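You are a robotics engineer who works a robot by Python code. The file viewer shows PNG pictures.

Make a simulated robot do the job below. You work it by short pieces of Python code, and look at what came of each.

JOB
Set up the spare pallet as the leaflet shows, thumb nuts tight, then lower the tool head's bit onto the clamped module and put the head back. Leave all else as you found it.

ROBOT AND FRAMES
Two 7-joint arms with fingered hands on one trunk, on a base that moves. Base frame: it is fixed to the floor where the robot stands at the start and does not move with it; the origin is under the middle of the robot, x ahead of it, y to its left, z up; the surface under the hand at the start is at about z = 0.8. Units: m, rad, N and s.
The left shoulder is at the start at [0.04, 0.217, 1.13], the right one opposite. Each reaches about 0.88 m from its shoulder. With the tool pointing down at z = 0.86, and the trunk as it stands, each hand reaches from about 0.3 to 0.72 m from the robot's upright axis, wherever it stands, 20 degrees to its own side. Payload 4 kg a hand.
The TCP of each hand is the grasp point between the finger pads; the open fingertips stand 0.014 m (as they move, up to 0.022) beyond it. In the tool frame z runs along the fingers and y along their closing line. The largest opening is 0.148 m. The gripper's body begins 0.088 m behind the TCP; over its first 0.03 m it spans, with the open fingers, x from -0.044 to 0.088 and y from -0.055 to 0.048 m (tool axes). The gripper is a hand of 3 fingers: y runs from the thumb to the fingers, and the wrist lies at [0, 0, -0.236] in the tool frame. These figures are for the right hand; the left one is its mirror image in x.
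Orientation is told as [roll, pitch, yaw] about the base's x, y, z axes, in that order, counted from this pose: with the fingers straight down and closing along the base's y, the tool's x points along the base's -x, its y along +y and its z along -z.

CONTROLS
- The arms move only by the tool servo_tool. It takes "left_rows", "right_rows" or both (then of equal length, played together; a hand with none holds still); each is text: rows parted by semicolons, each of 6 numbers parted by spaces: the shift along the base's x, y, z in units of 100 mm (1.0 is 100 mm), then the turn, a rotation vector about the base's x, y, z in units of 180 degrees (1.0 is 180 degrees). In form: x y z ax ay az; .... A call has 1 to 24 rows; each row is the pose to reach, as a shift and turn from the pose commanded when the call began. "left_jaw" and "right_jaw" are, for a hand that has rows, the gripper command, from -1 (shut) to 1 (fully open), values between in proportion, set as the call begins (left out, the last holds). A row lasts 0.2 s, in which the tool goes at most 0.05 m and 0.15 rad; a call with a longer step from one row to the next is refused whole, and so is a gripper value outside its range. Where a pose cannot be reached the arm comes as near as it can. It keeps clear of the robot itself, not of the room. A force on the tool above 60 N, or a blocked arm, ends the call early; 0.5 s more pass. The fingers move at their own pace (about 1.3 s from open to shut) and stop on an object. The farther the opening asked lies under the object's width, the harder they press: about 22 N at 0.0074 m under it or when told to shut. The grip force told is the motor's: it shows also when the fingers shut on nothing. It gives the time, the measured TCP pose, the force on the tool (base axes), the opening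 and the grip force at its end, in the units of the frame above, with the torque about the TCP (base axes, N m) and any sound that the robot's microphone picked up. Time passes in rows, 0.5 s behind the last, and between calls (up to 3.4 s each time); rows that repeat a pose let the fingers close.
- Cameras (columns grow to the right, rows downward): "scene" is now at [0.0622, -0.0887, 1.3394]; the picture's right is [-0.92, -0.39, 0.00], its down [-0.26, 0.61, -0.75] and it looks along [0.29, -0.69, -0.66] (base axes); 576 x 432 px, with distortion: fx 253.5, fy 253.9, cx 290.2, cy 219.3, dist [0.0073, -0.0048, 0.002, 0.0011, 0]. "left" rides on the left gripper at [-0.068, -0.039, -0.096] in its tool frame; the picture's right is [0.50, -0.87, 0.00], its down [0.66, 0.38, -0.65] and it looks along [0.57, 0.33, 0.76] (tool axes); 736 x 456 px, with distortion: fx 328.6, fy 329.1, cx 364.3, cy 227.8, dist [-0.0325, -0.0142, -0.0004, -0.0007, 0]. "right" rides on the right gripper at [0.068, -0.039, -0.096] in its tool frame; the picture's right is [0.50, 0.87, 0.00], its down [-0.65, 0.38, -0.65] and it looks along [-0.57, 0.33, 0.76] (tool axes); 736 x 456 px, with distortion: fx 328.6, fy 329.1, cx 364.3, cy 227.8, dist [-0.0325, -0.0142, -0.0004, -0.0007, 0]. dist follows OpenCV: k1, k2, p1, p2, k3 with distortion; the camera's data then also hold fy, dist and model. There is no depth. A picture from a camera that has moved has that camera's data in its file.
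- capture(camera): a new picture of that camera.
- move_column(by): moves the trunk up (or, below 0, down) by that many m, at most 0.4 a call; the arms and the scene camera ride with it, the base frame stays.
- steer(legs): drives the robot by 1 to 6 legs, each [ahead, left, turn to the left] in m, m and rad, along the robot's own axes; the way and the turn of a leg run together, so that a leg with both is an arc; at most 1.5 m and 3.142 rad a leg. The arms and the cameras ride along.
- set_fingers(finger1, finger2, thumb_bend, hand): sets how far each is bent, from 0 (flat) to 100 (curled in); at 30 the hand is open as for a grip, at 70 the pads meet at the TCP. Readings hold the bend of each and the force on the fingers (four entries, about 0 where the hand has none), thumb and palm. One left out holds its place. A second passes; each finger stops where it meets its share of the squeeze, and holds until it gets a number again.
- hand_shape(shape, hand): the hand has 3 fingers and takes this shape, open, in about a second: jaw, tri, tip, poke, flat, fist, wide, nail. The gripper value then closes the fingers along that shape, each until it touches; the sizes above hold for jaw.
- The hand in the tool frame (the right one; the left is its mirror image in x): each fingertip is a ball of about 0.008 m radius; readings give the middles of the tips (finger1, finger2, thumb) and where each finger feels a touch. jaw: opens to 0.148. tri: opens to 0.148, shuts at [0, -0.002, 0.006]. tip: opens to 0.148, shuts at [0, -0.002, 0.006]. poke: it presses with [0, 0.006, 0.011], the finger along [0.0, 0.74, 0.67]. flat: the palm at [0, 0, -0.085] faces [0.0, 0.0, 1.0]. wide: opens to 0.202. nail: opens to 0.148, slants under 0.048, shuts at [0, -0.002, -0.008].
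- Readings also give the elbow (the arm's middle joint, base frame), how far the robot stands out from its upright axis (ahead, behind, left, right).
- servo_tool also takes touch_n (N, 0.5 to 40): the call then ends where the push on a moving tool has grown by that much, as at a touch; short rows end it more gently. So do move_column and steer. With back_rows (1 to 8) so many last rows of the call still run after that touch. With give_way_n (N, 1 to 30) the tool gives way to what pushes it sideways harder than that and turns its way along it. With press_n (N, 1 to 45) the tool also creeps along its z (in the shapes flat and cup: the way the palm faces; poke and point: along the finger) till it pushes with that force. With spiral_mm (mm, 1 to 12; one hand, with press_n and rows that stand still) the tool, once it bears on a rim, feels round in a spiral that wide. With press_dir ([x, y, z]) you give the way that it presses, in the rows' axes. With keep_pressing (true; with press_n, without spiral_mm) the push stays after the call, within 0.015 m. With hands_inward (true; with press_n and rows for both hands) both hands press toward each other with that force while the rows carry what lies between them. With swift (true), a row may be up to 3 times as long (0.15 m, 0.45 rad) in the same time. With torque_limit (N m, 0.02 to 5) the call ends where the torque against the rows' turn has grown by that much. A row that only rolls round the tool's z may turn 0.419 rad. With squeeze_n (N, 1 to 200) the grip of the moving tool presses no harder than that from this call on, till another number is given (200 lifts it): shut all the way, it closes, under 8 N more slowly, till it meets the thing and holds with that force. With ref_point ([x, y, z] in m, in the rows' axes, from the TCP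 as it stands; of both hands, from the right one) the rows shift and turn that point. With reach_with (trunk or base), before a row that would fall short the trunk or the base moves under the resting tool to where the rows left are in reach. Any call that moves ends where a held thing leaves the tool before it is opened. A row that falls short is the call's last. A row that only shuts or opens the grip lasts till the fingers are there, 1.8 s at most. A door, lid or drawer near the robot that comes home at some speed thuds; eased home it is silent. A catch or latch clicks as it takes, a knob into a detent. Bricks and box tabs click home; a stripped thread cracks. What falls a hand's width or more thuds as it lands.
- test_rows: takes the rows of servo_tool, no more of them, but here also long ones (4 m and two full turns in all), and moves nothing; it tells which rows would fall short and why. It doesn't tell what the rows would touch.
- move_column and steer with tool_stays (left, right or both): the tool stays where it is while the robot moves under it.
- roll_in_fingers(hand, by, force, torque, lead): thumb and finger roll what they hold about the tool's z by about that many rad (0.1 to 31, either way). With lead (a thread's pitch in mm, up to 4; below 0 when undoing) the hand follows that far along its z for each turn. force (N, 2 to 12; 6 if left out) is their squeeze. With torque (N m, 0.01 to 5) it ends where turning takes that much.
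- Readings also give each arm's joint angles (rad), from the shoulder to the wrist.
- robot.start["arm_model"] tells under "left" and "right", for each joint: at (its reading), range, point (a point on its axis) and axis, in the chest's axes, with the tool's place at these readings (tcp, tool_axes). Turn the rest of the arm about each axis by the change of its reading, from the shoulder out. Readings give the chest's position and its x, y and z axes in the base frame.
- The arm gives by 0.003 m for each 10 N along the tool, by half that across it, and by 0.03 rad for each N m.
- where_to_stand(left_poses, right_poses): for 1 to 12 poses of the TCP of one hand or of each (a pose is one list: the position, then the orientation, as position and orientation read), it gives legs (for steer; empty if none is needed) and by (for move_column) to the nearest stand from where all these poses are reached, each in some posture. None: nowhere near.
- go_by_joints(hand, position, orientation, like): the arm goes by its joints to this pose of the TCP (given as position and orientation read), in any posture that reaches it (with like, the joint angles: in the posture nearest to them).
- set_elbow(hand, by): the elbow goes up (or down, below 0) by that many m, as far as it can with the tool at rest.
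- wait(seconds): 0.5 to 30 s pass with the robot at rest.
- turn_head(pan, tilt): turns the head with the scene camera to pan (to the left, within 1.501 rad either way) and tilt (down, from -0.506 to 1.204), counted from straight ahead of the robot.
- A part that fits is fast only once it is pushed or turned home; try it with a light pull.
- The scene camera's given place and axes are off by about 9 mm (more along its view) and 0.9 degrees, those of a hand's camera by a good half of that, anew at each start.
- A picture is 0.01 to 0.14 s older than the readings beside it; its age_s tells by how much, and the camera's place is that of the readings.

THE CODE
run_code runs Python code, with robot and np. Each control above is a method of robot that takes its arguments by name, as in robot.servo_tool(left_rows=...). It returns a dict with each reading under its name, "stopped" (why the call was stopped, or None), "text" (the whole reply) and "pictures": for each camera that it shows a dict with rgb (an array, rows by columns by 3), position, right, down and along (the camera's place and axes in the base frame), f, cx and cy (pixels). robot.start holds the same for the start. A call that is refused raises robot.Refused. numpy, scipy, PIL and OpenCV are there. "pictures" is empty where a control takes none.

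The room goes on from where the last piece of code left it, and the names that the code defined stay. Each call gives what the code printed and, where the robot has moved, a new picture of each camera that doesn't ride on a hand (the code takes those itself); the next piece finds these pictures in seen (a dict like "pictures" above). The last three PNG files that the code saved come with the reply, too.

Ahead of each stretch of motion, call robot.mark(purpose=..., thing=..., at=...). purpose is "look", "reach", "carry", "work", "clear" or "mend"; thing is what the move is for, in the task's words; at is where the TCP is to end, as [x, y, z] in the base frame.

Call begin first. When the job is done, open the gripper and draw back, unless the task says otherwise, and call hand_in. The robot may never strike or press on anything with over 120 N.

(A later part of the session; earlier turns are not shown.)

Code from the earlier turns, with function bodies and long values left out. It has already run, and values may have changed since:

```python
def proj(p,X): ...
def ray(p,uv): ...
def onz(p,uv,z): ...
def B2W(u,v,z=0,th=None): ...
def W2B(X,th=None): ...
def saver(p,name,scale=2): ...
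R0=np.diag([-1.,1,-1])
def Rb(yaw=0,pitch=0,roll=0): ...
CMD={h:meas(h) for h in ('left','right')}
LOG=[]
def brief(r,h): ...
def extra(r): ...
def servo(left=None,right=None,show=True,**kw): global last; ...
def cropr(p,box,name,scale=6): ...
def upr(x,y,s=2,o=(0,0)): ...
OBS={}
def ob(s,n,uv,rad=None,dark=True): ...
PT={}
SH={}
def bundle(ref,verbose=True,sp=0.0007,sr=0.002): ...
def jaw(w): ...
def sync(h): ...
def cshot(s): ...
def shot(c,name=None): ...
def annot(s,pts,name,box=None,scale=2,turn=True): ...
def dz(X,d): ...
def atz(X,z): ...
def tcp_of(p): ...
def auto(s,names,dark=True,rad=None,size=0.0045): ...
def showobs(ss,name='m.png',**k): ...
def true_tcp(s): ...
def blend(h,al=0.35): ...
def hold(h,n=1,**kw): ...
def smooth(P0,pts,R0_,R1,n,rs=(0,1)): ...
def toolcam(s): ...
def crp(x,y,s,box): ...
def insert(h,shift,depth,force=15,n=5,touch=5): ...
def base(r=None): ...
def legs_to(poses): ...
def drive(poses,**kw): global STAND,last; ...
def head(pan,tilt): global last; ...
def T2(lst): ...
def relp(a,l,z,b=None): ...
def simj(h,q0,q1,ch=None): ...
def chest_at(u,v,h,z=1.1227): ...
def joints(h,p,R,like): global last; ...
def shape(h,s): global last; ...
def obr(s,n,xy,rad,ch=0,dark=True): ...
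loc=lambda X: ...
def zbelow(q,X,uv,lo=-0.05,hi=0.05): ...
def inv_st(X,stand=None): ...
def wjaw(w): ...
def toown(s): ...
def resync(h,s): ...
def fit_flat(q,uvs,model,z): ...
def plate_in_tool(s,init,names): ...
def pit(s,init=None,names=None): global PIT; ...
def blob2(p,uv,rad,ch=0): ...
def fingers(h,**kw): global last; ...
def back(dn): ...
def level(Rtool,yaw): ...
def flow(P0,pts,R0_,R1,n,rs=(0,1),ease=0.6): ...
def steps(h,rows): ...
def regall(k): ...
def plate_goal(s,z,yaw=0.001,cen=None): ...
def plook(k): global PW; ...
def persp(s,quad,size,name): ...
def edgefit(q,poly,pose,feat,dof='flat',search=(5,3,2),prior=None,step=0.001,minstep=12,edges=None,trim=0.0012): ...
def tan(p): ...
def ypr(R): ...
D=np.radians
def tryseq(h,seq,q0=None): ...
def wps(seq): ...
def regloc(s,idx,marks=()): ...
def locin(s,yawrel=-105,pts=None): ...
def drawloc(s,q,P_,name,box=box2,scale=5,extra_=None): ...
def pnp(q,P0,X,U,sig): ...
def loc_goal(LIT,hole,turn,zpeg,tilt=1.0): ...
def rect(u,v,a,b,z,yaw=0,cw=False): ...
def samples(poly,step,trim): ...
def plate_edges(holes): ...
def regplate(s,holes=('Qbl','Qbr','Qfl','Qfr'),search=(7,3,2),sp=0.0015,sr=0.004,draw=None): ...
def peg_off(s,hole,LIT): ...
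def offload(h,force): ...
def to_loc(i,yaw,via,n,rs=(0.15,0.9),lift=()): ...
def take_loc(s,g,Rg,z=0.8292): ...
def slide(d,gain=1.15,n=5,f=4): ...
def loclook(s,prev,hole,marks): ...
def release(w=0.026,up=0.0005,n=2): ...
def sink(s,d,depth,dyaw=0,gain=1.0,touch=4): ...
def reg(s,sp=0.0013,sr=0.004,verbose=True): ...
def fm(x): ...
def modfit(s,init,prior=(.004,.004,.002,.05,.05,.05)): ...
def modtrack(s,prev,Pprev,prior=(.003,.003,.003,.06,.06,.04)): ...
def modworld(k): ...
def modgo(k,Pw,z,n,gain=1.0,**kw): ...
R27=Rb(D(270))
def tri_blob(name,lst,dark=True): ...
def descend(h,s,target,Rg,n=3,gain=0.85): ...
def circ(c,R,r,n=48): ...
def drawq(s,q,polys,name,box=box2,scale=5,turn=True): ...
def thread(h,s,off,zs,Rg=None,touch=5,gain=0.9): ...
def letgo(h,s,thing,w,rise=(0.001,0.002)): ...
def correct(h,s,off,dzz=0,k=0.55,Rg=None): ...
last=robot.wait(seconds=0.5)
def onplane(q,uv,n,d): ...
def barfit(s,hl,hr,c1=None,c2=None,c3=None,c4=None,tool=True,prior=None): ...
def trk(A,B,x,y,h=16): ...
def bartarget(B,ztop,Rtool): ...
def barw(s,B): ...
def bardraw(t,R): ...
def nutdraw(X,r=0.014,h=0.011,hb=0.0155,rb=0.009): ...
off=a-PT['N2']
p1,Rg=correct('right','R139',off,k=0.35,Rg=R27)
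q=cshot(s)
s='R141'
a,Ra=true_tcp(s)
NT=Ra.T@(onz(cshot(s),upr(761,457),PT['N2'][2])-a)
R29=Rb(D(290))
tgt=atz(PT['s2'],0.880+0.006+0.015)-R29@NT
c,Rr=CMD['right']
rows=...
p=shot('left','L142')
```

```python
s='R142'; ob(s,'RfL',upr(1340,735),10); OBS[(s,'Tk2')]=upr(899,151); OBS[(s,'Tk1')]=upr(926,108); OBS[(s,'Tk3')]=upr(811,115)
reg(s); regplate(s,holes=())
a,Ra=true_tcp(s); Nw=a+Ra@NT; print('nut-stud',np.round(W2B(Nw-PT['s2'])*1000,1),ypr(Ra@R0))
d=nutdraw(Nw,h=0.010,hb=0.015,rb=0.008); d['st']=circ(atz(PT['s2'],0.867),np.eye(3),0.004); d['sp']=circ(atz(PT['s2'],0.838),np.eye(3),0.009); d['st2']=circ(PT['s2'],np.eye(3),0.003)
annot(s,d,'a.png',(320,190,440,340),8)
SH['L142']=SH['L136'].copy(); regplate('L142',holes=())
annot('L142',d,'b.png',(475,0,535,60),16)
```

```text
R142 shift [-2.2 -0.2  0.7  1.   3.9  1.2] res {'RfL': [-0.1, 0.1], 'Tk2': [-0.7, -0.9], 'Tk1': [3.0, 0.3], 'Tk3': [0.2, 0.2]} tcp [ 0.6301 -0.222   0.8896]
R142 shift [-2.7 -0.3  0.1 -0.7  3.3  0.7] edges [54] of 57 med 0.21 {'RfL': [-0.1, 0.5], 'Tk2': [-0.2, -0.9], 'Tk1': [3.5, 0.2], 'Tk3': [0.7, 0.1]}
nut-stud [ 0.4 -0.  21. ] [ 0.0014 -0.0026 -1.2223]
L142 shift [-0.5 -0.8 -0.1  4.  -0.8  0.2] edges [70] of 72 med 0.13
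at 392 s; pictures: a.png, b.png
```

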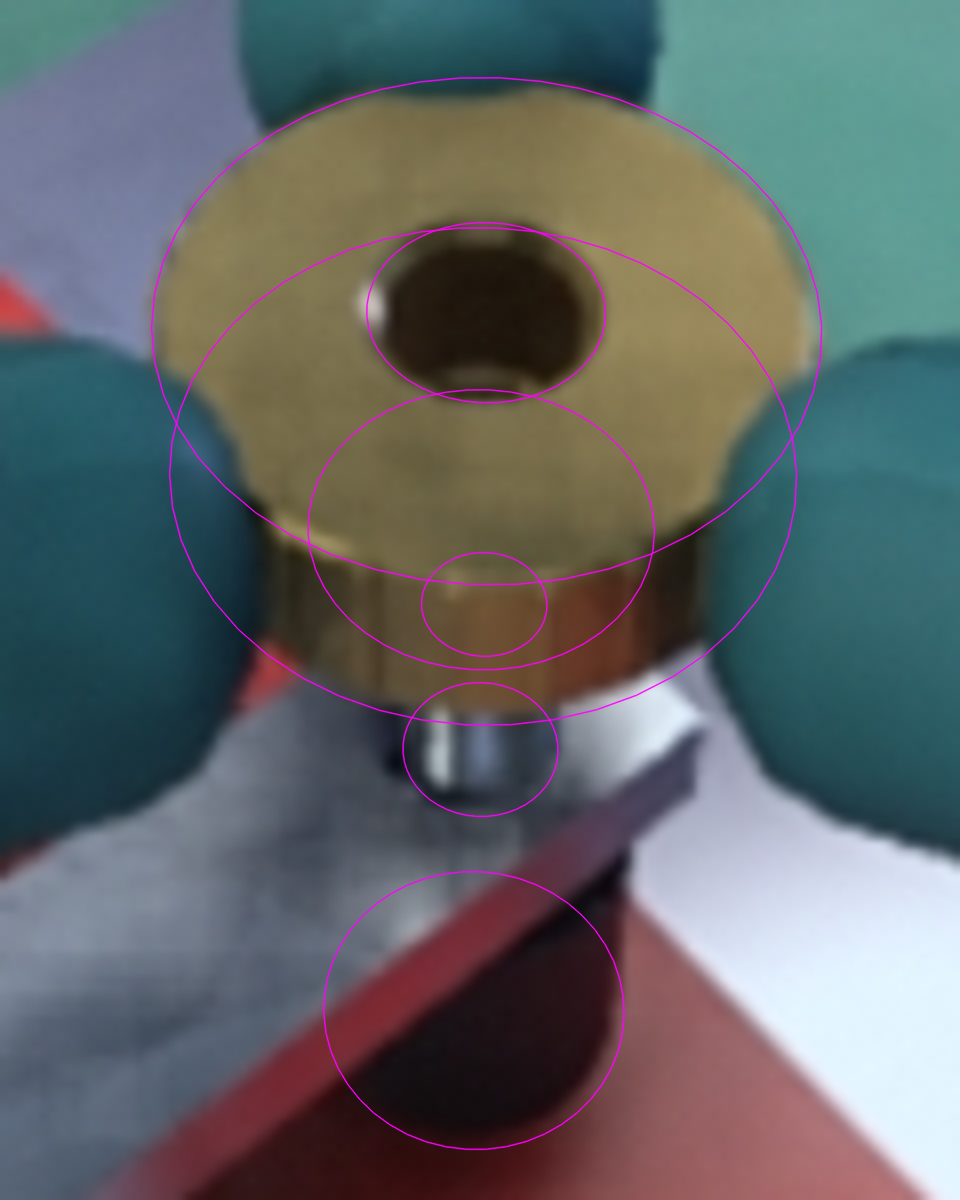

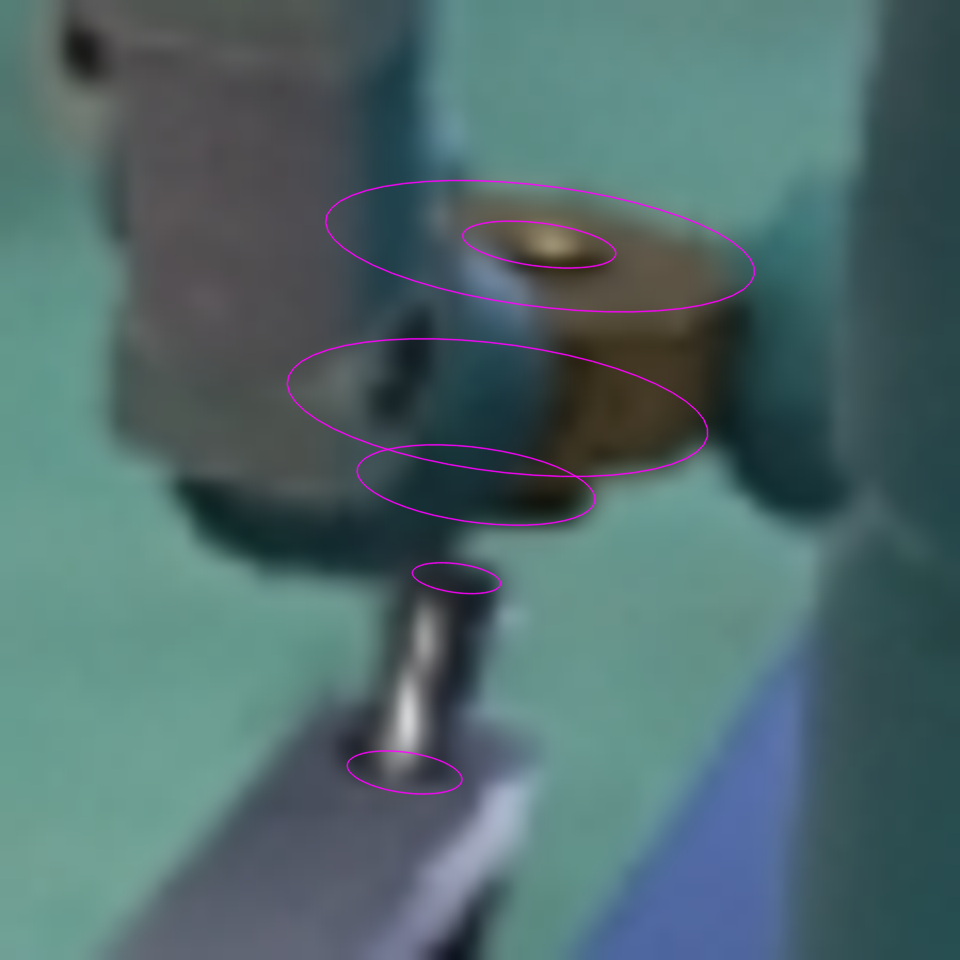

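```python
resync('right','R142'); c,Rr=CMD['right']; p1=c+B2W(0,-0.0003,0)
r=servo(right=[(dz(p1,-z),Rr) for z in (0.003,0.005,0.007,0.009,0.011,0.013)],touch_n=3)
print(last['right_fingertips'],last.get('right_touch'))
p=shot('right','R143'); cropr(p,(300,170,460,340),'a.png',6)
p=shot('left','L143'); cropr(p,(460,0,560,90),'b.png',10)
```

```text
right B=[ 0.6298 -0.2213  0.8768] rpy=[ 0.007 -0.004 -1.221] F=[2.1 0.5 0.4] M=[-0.03 -0.01  0.02] w=0.0249 g=7.1 ff=[4.6, 5.6, 0.0, 0.0, 3.8, 0.1] q=[ 1.82  0.36 -1.95  1.86 -1.85  1.46 -2.47]
  t=394.2 stopped=None right joints allow a turn about the tool's z of: [6.109, -0.524]
[[0.0164, 0.0092, -0.0094], [-0.0176, 0.0094, -0.0098], [0.0002, -0.0212, -0.009]] [[0.0107, 0.0066, -0.0091], [-0.013, 0.0062, -0.0086], [-0.0009, -0.0149, -0.0079]]
at 394 s; pictures: scene, a.png, b.png
```

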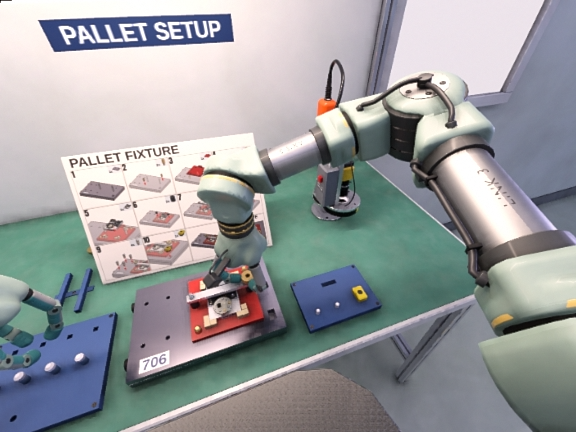

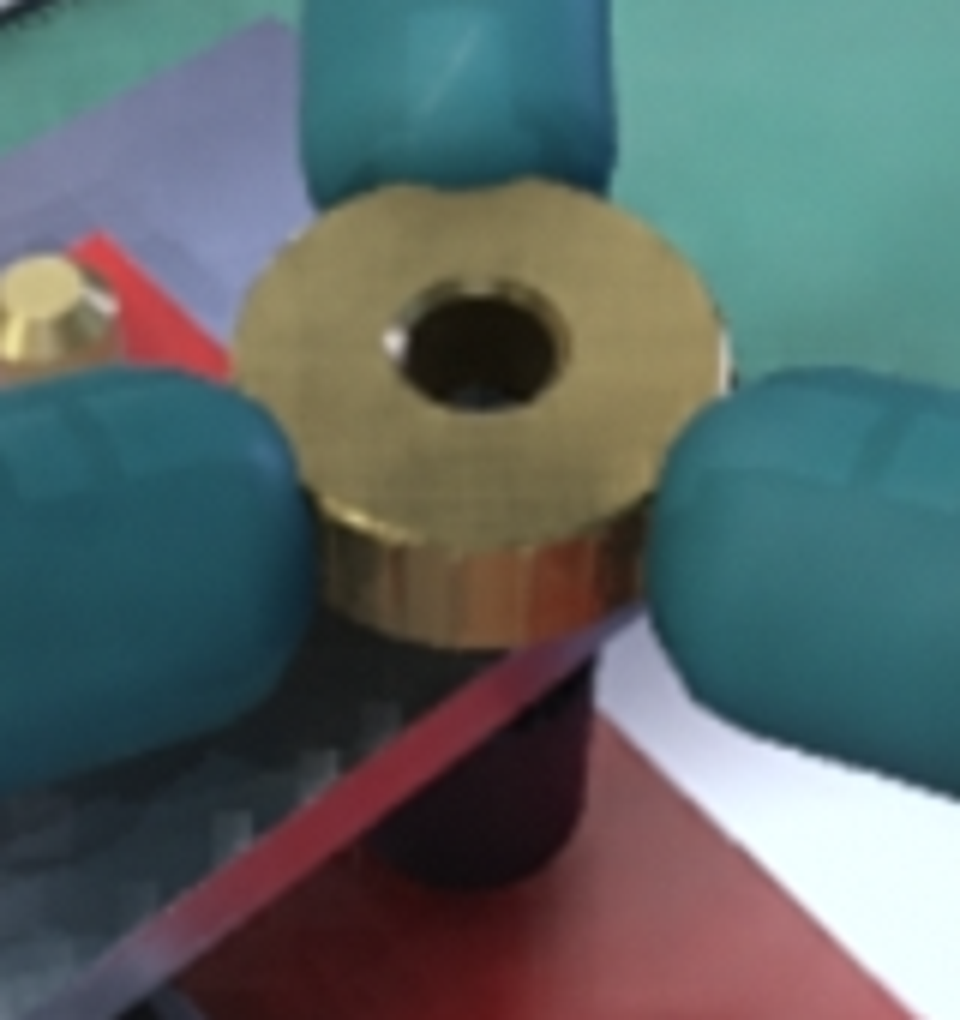

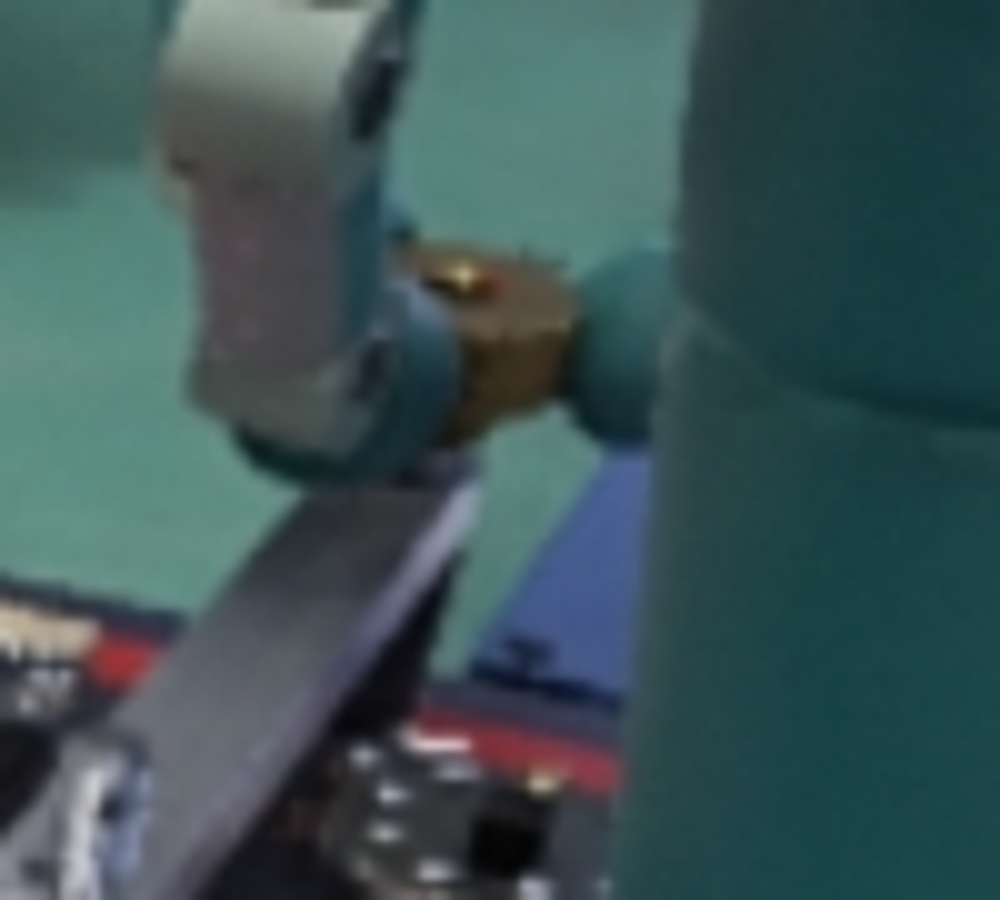

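```python
c,Rr=CMD['right']; p1=c+B2W(0.0003,0,0)
r=servo(right=[(dz(p1,-z),Rr) for z in (0.0015,0.003,0.0045,0.006,0.0075)],touch_n=3)
print(last['right_fingertips'],last.get('right_touch'))
p=shot('right','R144'); cropr(p,(300,170,460,340),'a.png',6)
p=shot('left','L144'); cropr(p,(460,0,560,90),'b.png',10)
```

```text
right B=[ 0.63   -0.2226  0.8748] rpy=[ 0.005 -0.004 -1.221] F=[0.5 1.4 0.8] M=[-0.02  0.    0.01] w=0.0250 g=8.7 ff=[7.1, 6.9, 0.0, 0.0, 6.6, 0.0] q=[ 1.82  0.35 -1.95  1.85 -1.85  1.46 -2.48]
  t=395.6 stopped=stopped in row 4 (right hand): the force on the tool changed by as much as was asked; the commanded pose now lies on the row's line, as far along as the tool got right joints allow a turn about the tool's z of: [6.109, -0.524] | stopped in row 4 (right hand): the force on the tool changed by as much as was asked; the commanded pose now lies on the row's line, as far along as the tool got
[[0.0161, 0.0078, -0.0091], [-0.0176, 0.0094, -0.0098], [0.0002, -0.0212, -0.009]] [[0.0112, 0.0054, -0.0089], [-0.0127, 0.0063, -0.0092], [-0.0006, -0.0144, -0.0092]]
at 396 s; pictures: scene, a.png, b.png
```

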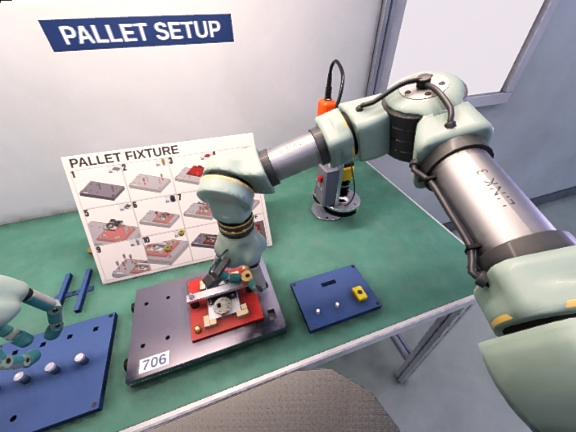

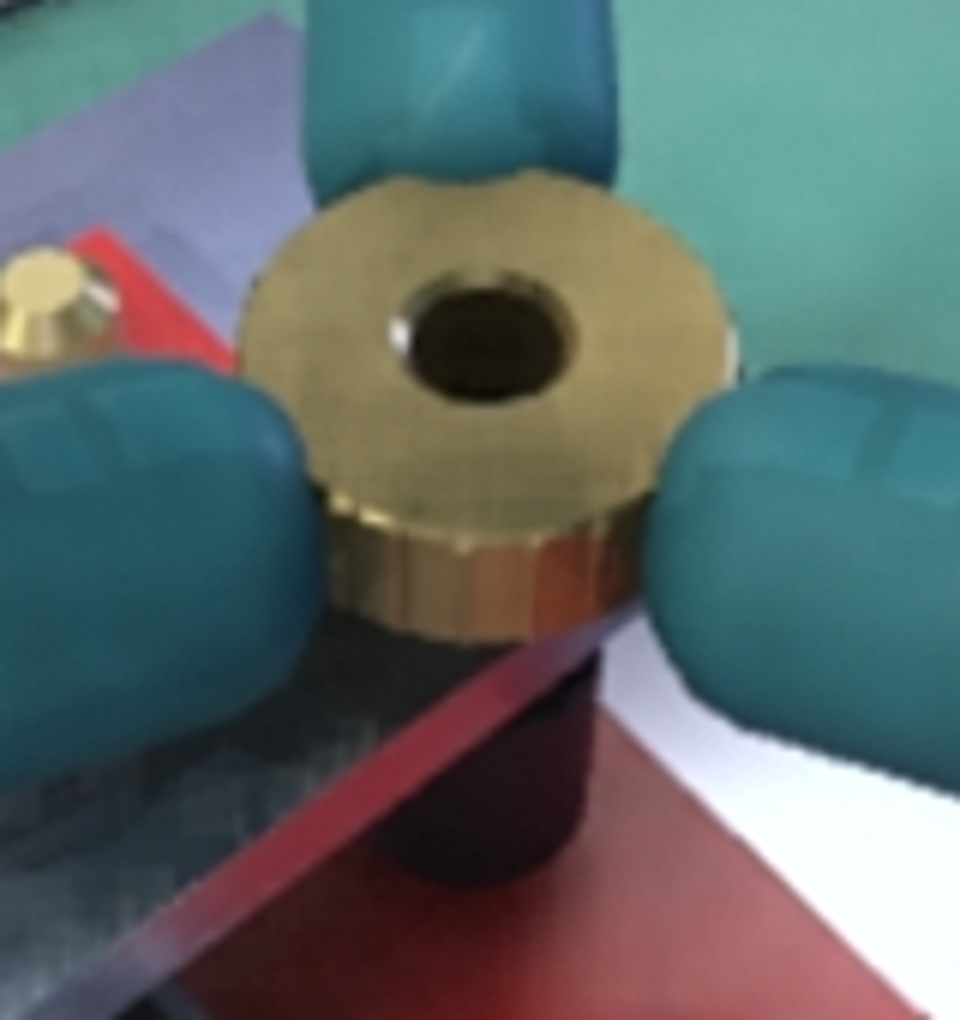

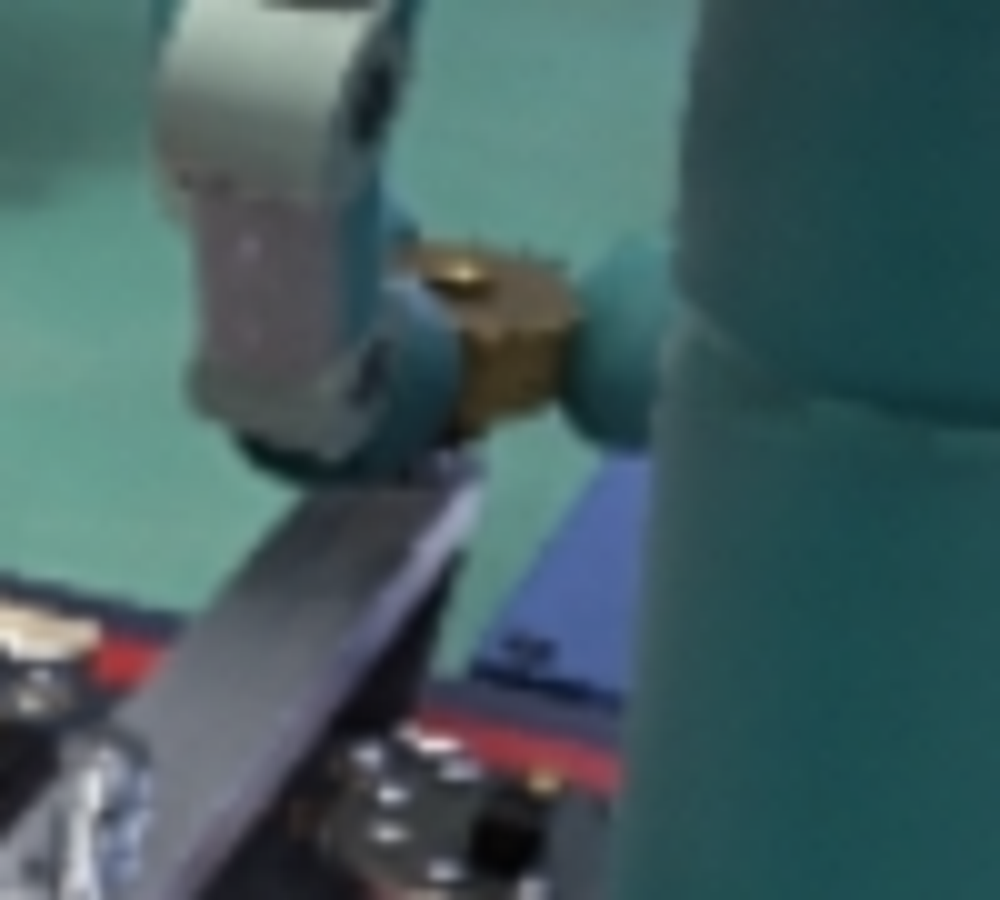

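```python
s='R144'; SH[s]=SH['R142'].copy(); ob(s,'RfL',np.array(proj(cshot(s),PT['RfL'])[0]),10); regplate(s,holes=())
a,Ra=true_tcp(s); print(W2B(a))
robot.mark(purpose='work',thing='thumb nut',at=list(map(float,dz(CMD['right'][0],-0.006))))
def spin(h,ang,step=0.39,**kw):
    "clockwise from above for ang>0"
    c,Rr=CMD[h]; n=int(np.ceil(abs(ang)/step))
    rows='; '.join('0 0 0 %.5f %.5f %.5f'%tuple(Rr[:,2]*ang*i/n/np.pi) for i in range(1,n+1))
    return rows
print(spin('right',5.8)[:200])
print(robot.test_rows(right_rows=spin('right',5.8))['text'])
```

```text
R144 shift [-2.2  0.9  1.  -1.2 -0.1 -1.6] edges [70] of 71 med 0.15 {'RfL': [0.1, 0.8]}
[ 0.6291 -0.2224  0.8754]
0 0 0 0.00058 -0.00053 -0.12308; 0 0 0 0.00117 -0.00106 -0.24615; 0 0 0 0.00175 -0.00159 -0.36923; 0 0 0 0.00234 -0.00212 -0.49231; 0 0 0 0.00292 -0.00265 -0.61539; 0 0 0 0.00350 -0.00317 -0.73846; 0 
every row is in reach
right fingertips at the last pose, as now bent (base frame): [[0.491, -0.438, 0.883], [0.505, -0.468, 0.884], [0.471, -0.464, 0.883]]
at 396 s; pictures: scene
```

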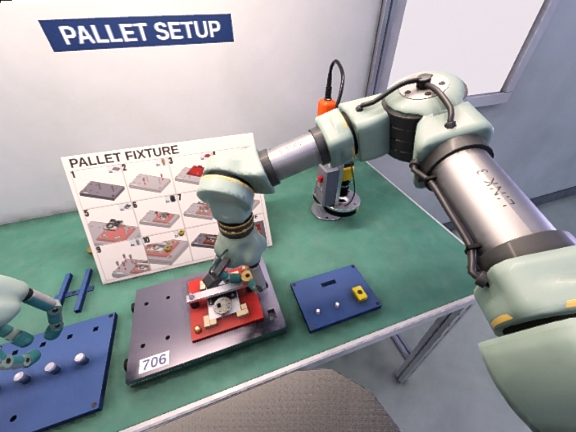

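```python
def stroke(h,ang,step=0.39,**kw):
    global last
    r=robot.servo_tool(**{h+'_rows':spin(h,ang,step)},**kw); last=r; LOG.append(r); sync(h)
    print(brief(r,h)); print('  t=%.1f stopped=%s %s'%(r['clock'],r['stopped'],extra(r))); return r
r=stroke('right',5.45,press_n=2.5,torque_limit=0.15)
print(last['right_fingertips'],last.get('right_touch'))
p=shot('right','R145'); saver(p,'a.png',2)
p=shot('left','L145'); cropr(p,(460,0,560,90),'b.png',10)
```

```text
right B=[ 0.6302 -0.2226  0.8744] rpy=[-0.003 -0.001 -0.396] F=[-2.5  1.8  2.5] M=[-0.03 -0.    0.03] w=0.0260 g=9.2 ff=[7.0, 6.4, 0.0, 0.0, 6.7, 0.0] q=[ 1.36  0.38 -1.34  1.85 -2.51  2.22  2.61]
  t=399.5 stopped=None right joints allow a turn about the tool's z of: [0.698, -5.934]
[[0.0169, 0.0079, -0.0087], [-0.0161, 0.0093, -0.0095], [0.0005, -0.0212, -0.0102]] [[0.0116, 0.005, -0.0092], [-0.0125, 0.0058, -0.0097], [-0.001, -0.0152, -0.0099]]
at 400 s; pictures: scene, a.png, b.png
```

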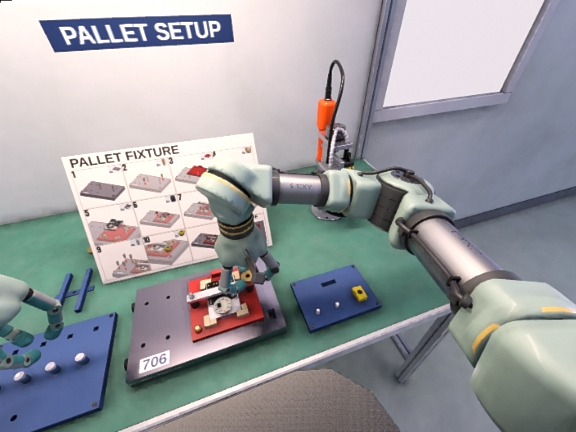

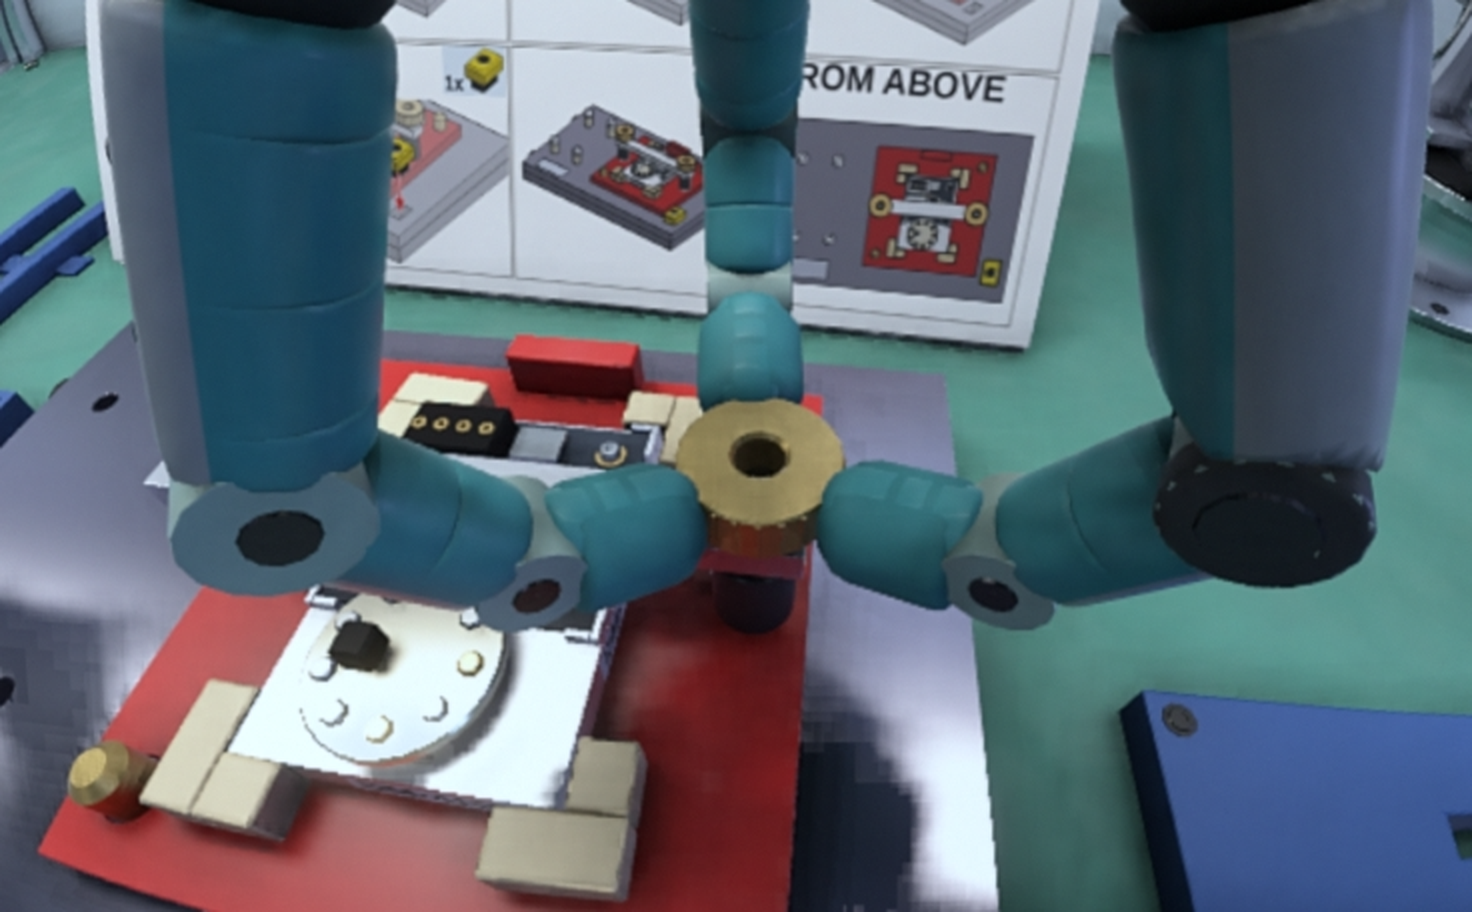

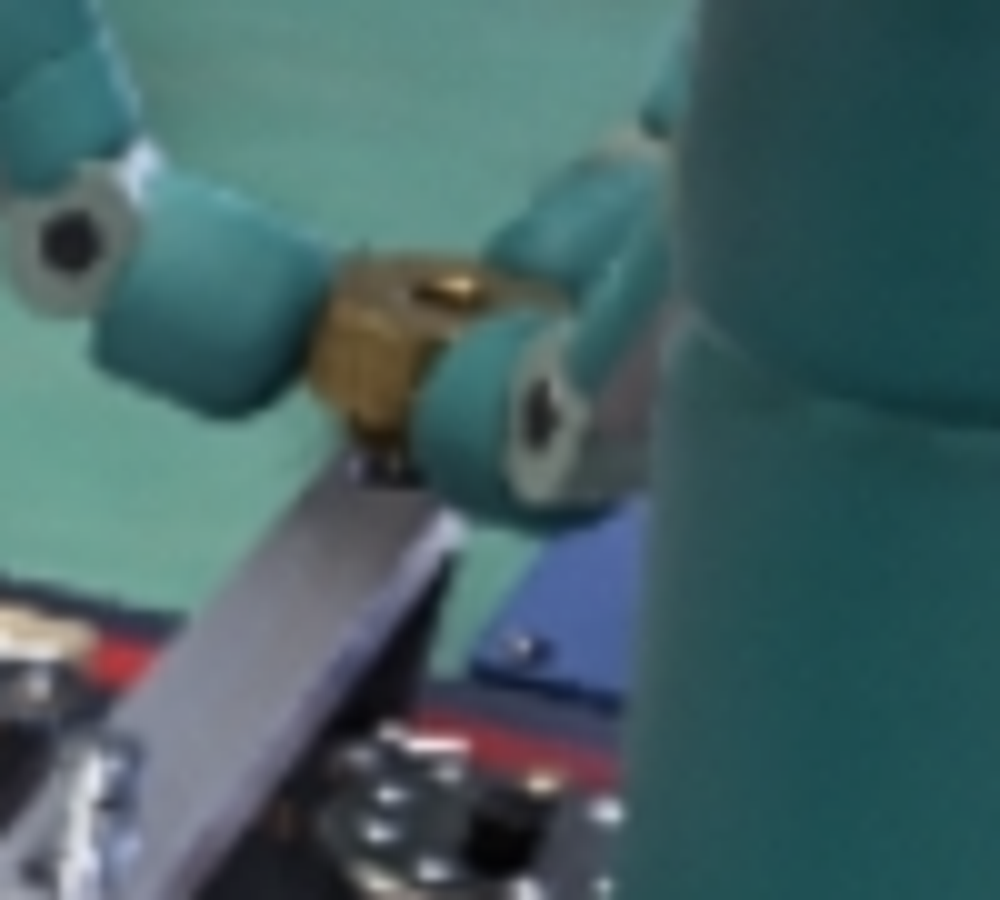

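```python
def roll(h,**kw):
    global last
    r=robot.roll_in_fingers(hand=h,**kw); last=r; LOG.append(r); sync(h)
    print(brief(r,h)); print('  t=%.1f stopped=%s %s'%(r['clock'],r['stopped'],extra(r))); return r
r=roll('right',by=6.28,lead=1.25,torque=0.15,force=6)
print(last['right_fingertips'],last.get('right_touch'))
p=shot('right','R146'); saver(p,'a.png',2)
p=shot('left','L146'); cropr(p,(460,0,560,90),'b.png',10)
```

```text
right B=[ 0.6303 -0.222   0.8717] rpy=[ 0.001  0.003 -0.398] F=[-0.4 -0.2 -0.5] M=[ 0.01  0.01 -0.01] w=0.0353 g=0.0 ff=[0.1, 0.1, 0.0, 0.1, 0.1, 0.0] q=[ 1.41  0.4  -1.4   1.85 -2.41  2.12  2.68]
  t=427.3 stopped=None fingers rolled: 6.283 | strokes: 3
[[0.0222, 0.0126, -0.0092], [-0.0224, 0.0137, -0.0078], [0.0006, -0.0261, -0.0079]] None
at 427 s; pictures: scene, a.png, b.png
```

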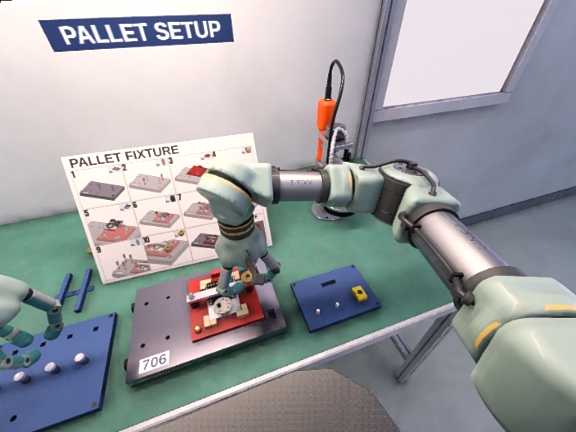

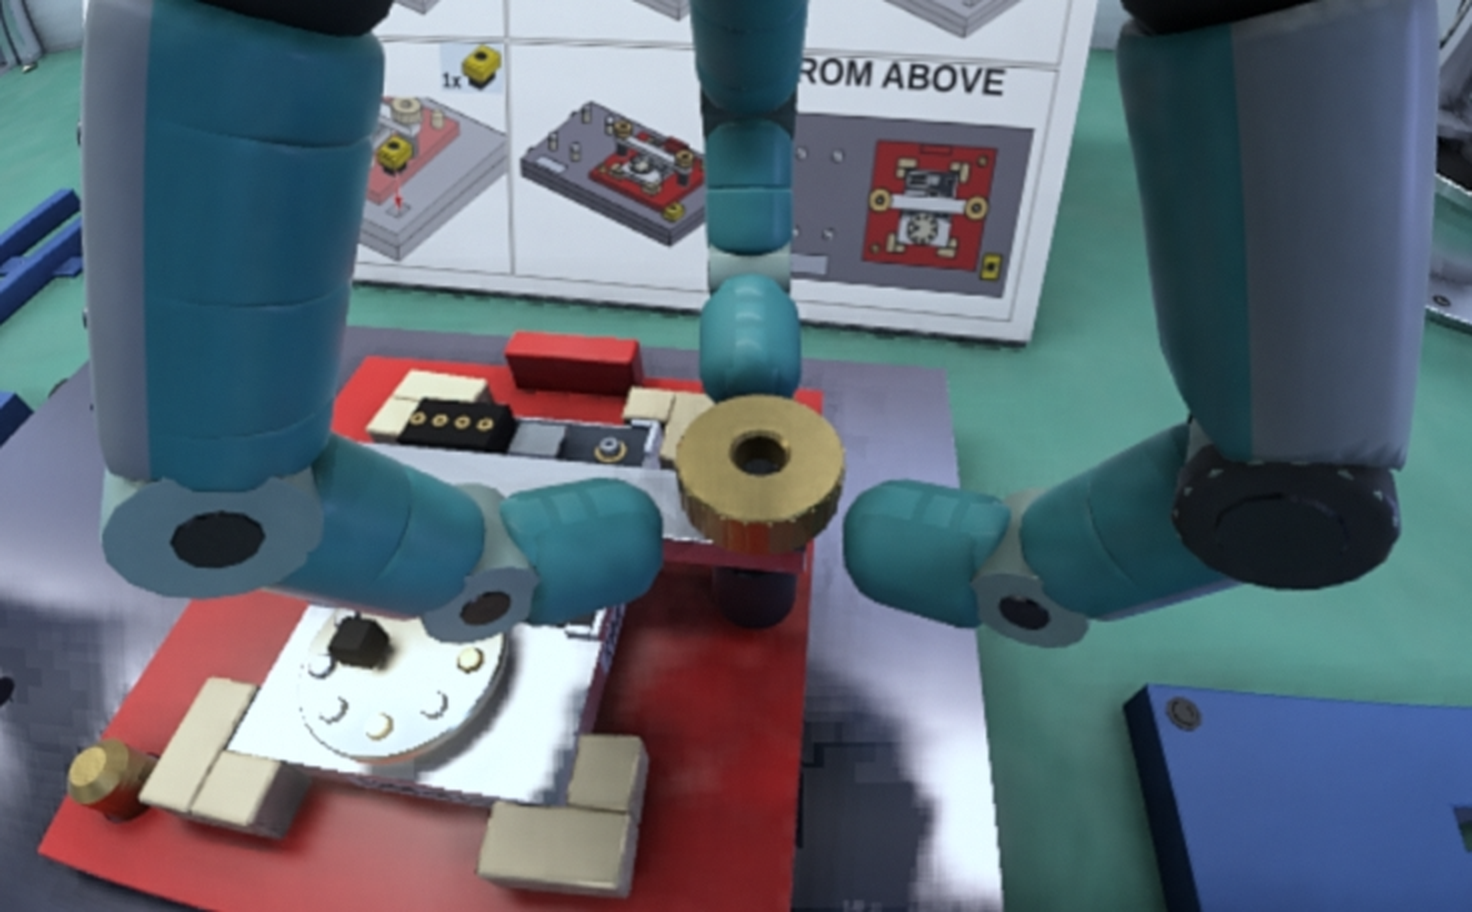

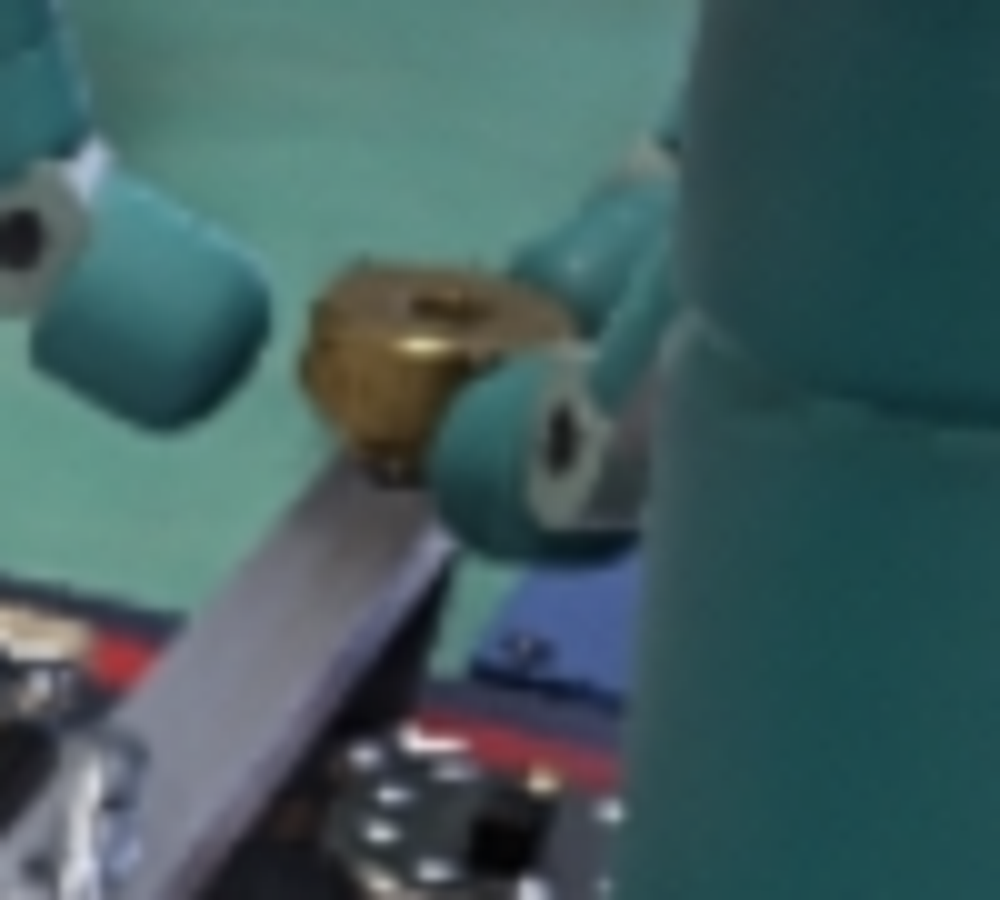

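```python
def zon(s,uv,X):
    q=cshot(s); d=ray(q,uv); t=np.dot((X-q['position'])[:2],d[:2])/np.dot(d[:2],d[:2]); P_=q['position']+t*d; return P_[2],np.linalg.norm((P_-X)[:2])
print('R144',zon('R144',crp(485,336,6,(300,170)),PT['s2']))
for s,uv,rb,A_ in [('R145',upr(760,453),upr(1179,719),upr(105,402)),('R146',upr(761,451),upr(1184,713),None)]:
    ob(s,'RbL',rb,10)
    if A_ is not None: ob(s,'B',A_,8)
    reg(s,verbose=False); regplate(s,holes=()); print(s,zon(s,uv,PT['s2']),W2B(true_tcp(s)[0]))
s='R146'; z=zon(s,upr(761,451),PT['s2'])[0]; Nw=atz(PT['s2'],z)
SH['L146']=SH['L136'].copy(); regplate('L146',holes=())
d=nutdraw(Nw,r=0.0138,h=0.010,hb=0.015,rb=0.008); d['st']=circ(atz(PT['s2'],0.867),np.eye(3),0.008)
annot('L146',d,'b.png',(475,10,535,60),16)
```

```text
R144 (np.float64(0.8885449880692553), np.float64(0.0003318162246361838))
R145 shift [-1.7  0.9  0.1 -0.9  2.9 -2.7] edges [71] of 72 med 0.17 {'RbL': [-0.1, -0.0], 'B': [-56.8, -5.4]}
R145 (np.float64(0.8876523932272707), np.float64(0.00038375127366872895)) [ 0.6292 -0.2226  0.874 ]
R146 shift [-2.2  0.8 -0.8  0.6  2.8 -1.2] edges [79] of 79 med 0.18 {'RbL': [0.0, 0.1]}
R146 (np.float64(0.886382323572338), np.float64(0.0005849982516612157)) [ 0.6288 -0.2226  0.8727]
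L146 shift [-0.5 -0.8 -0.1  3.9 -0.7  0.5] edges [70] of 71 med 0.13
at 427 s; pictures: b.png
```

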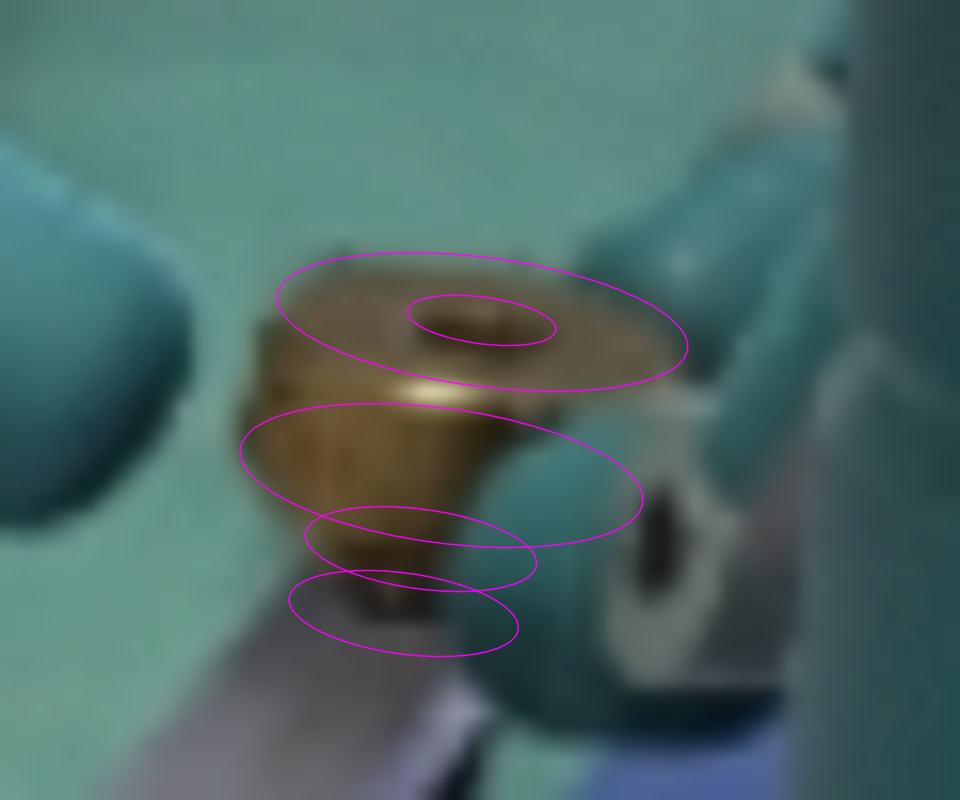

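```python
def turnrows(h,ang,step=0.40,first=None):
    c,Rr=CMD[h]; n=int(np.ceil(abs(ang)/step)); f=np.zeros(3) if first is None else first
    rows=[np.r_[f*10,0,0,0]]+[np.r_[f*10,Rr[:,2]*ang*i/n/np.pi] for i in range(1,n+1)]
    return '; '.join(' '.join('%.5f'%x for x in r_) for r_ in rows)
def stroke2(h,ang,first=None,step=0.40,**kw):
    global last
    r=robot.servo_tool(**{h+'_rows':turnrows(h,ang,step,first)},**kw); last=r; LOG.append(r); sync(h)
    print(brief(r,h)); print('  t=%.1f stopped=%s %s'%(r['clock'],r['stopped'],extra(r))); return r
r=stroke2('right',-5.6,first=np.array([0,0,-0.0008]))
r=stroke2('right',5.6,right_jaw=-1,squeeze_n=10,torque_limit=0.15)
print(last['right_fingertips'],last.get('right_touch'))
p=shot('right','R147'); saver(p,'a.png',2)
p=shot('left','L147'); cropr(p,(460,0,560,90),'b.png',10)
```

```text
right B=[ 0.631  -0.2224  0.8719] rpy=[-0.001 -0.001 -1.076] F=[-0.2  0.6  0.2] M=[-0.02 -0.01  0.03] w=0.0353 g=0.0 ff=[0.0, 0.0, 0.1, 0.0, 0.1, 0.0] q=[ 1.86  0.34 -2.02  1.85 -1.78  1.38 -2.6 ]
  t=430.9 stopped=None right joints allow a turn about the tool's z of: [6.283, -0.349]
right B=[ 0.631  -0.2221  0.8706] rpy=[-0.004 -0.003 -0.398] F=[-1.8 -1.7 -0.1] M=[-0.02 -0.01  0.01] w=0.0233 g=10.0 ff=[6.8, 7.4, 0.1, 0.1, 7.1, 0.0] q=[ 1.45  0.4  -1.44  1.85 -2.37  2.07  2.72]
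  t=435.4 stopped=None right joints allow a turn about the tool's z of: [0.698, -5.934]
[[0.0163, 0.0089, -0.0084], [-0.0164, 0.0101, -0.009], [-0.0002, -0.0194, -0.0075]] [[0.0115, 0.0071, -0.0086], [-0.0121, 0.0058, -0.0088], [0.0001, -0.015, -0.0088]]
at 435 s; pictures: scene, a.png, b.png
```

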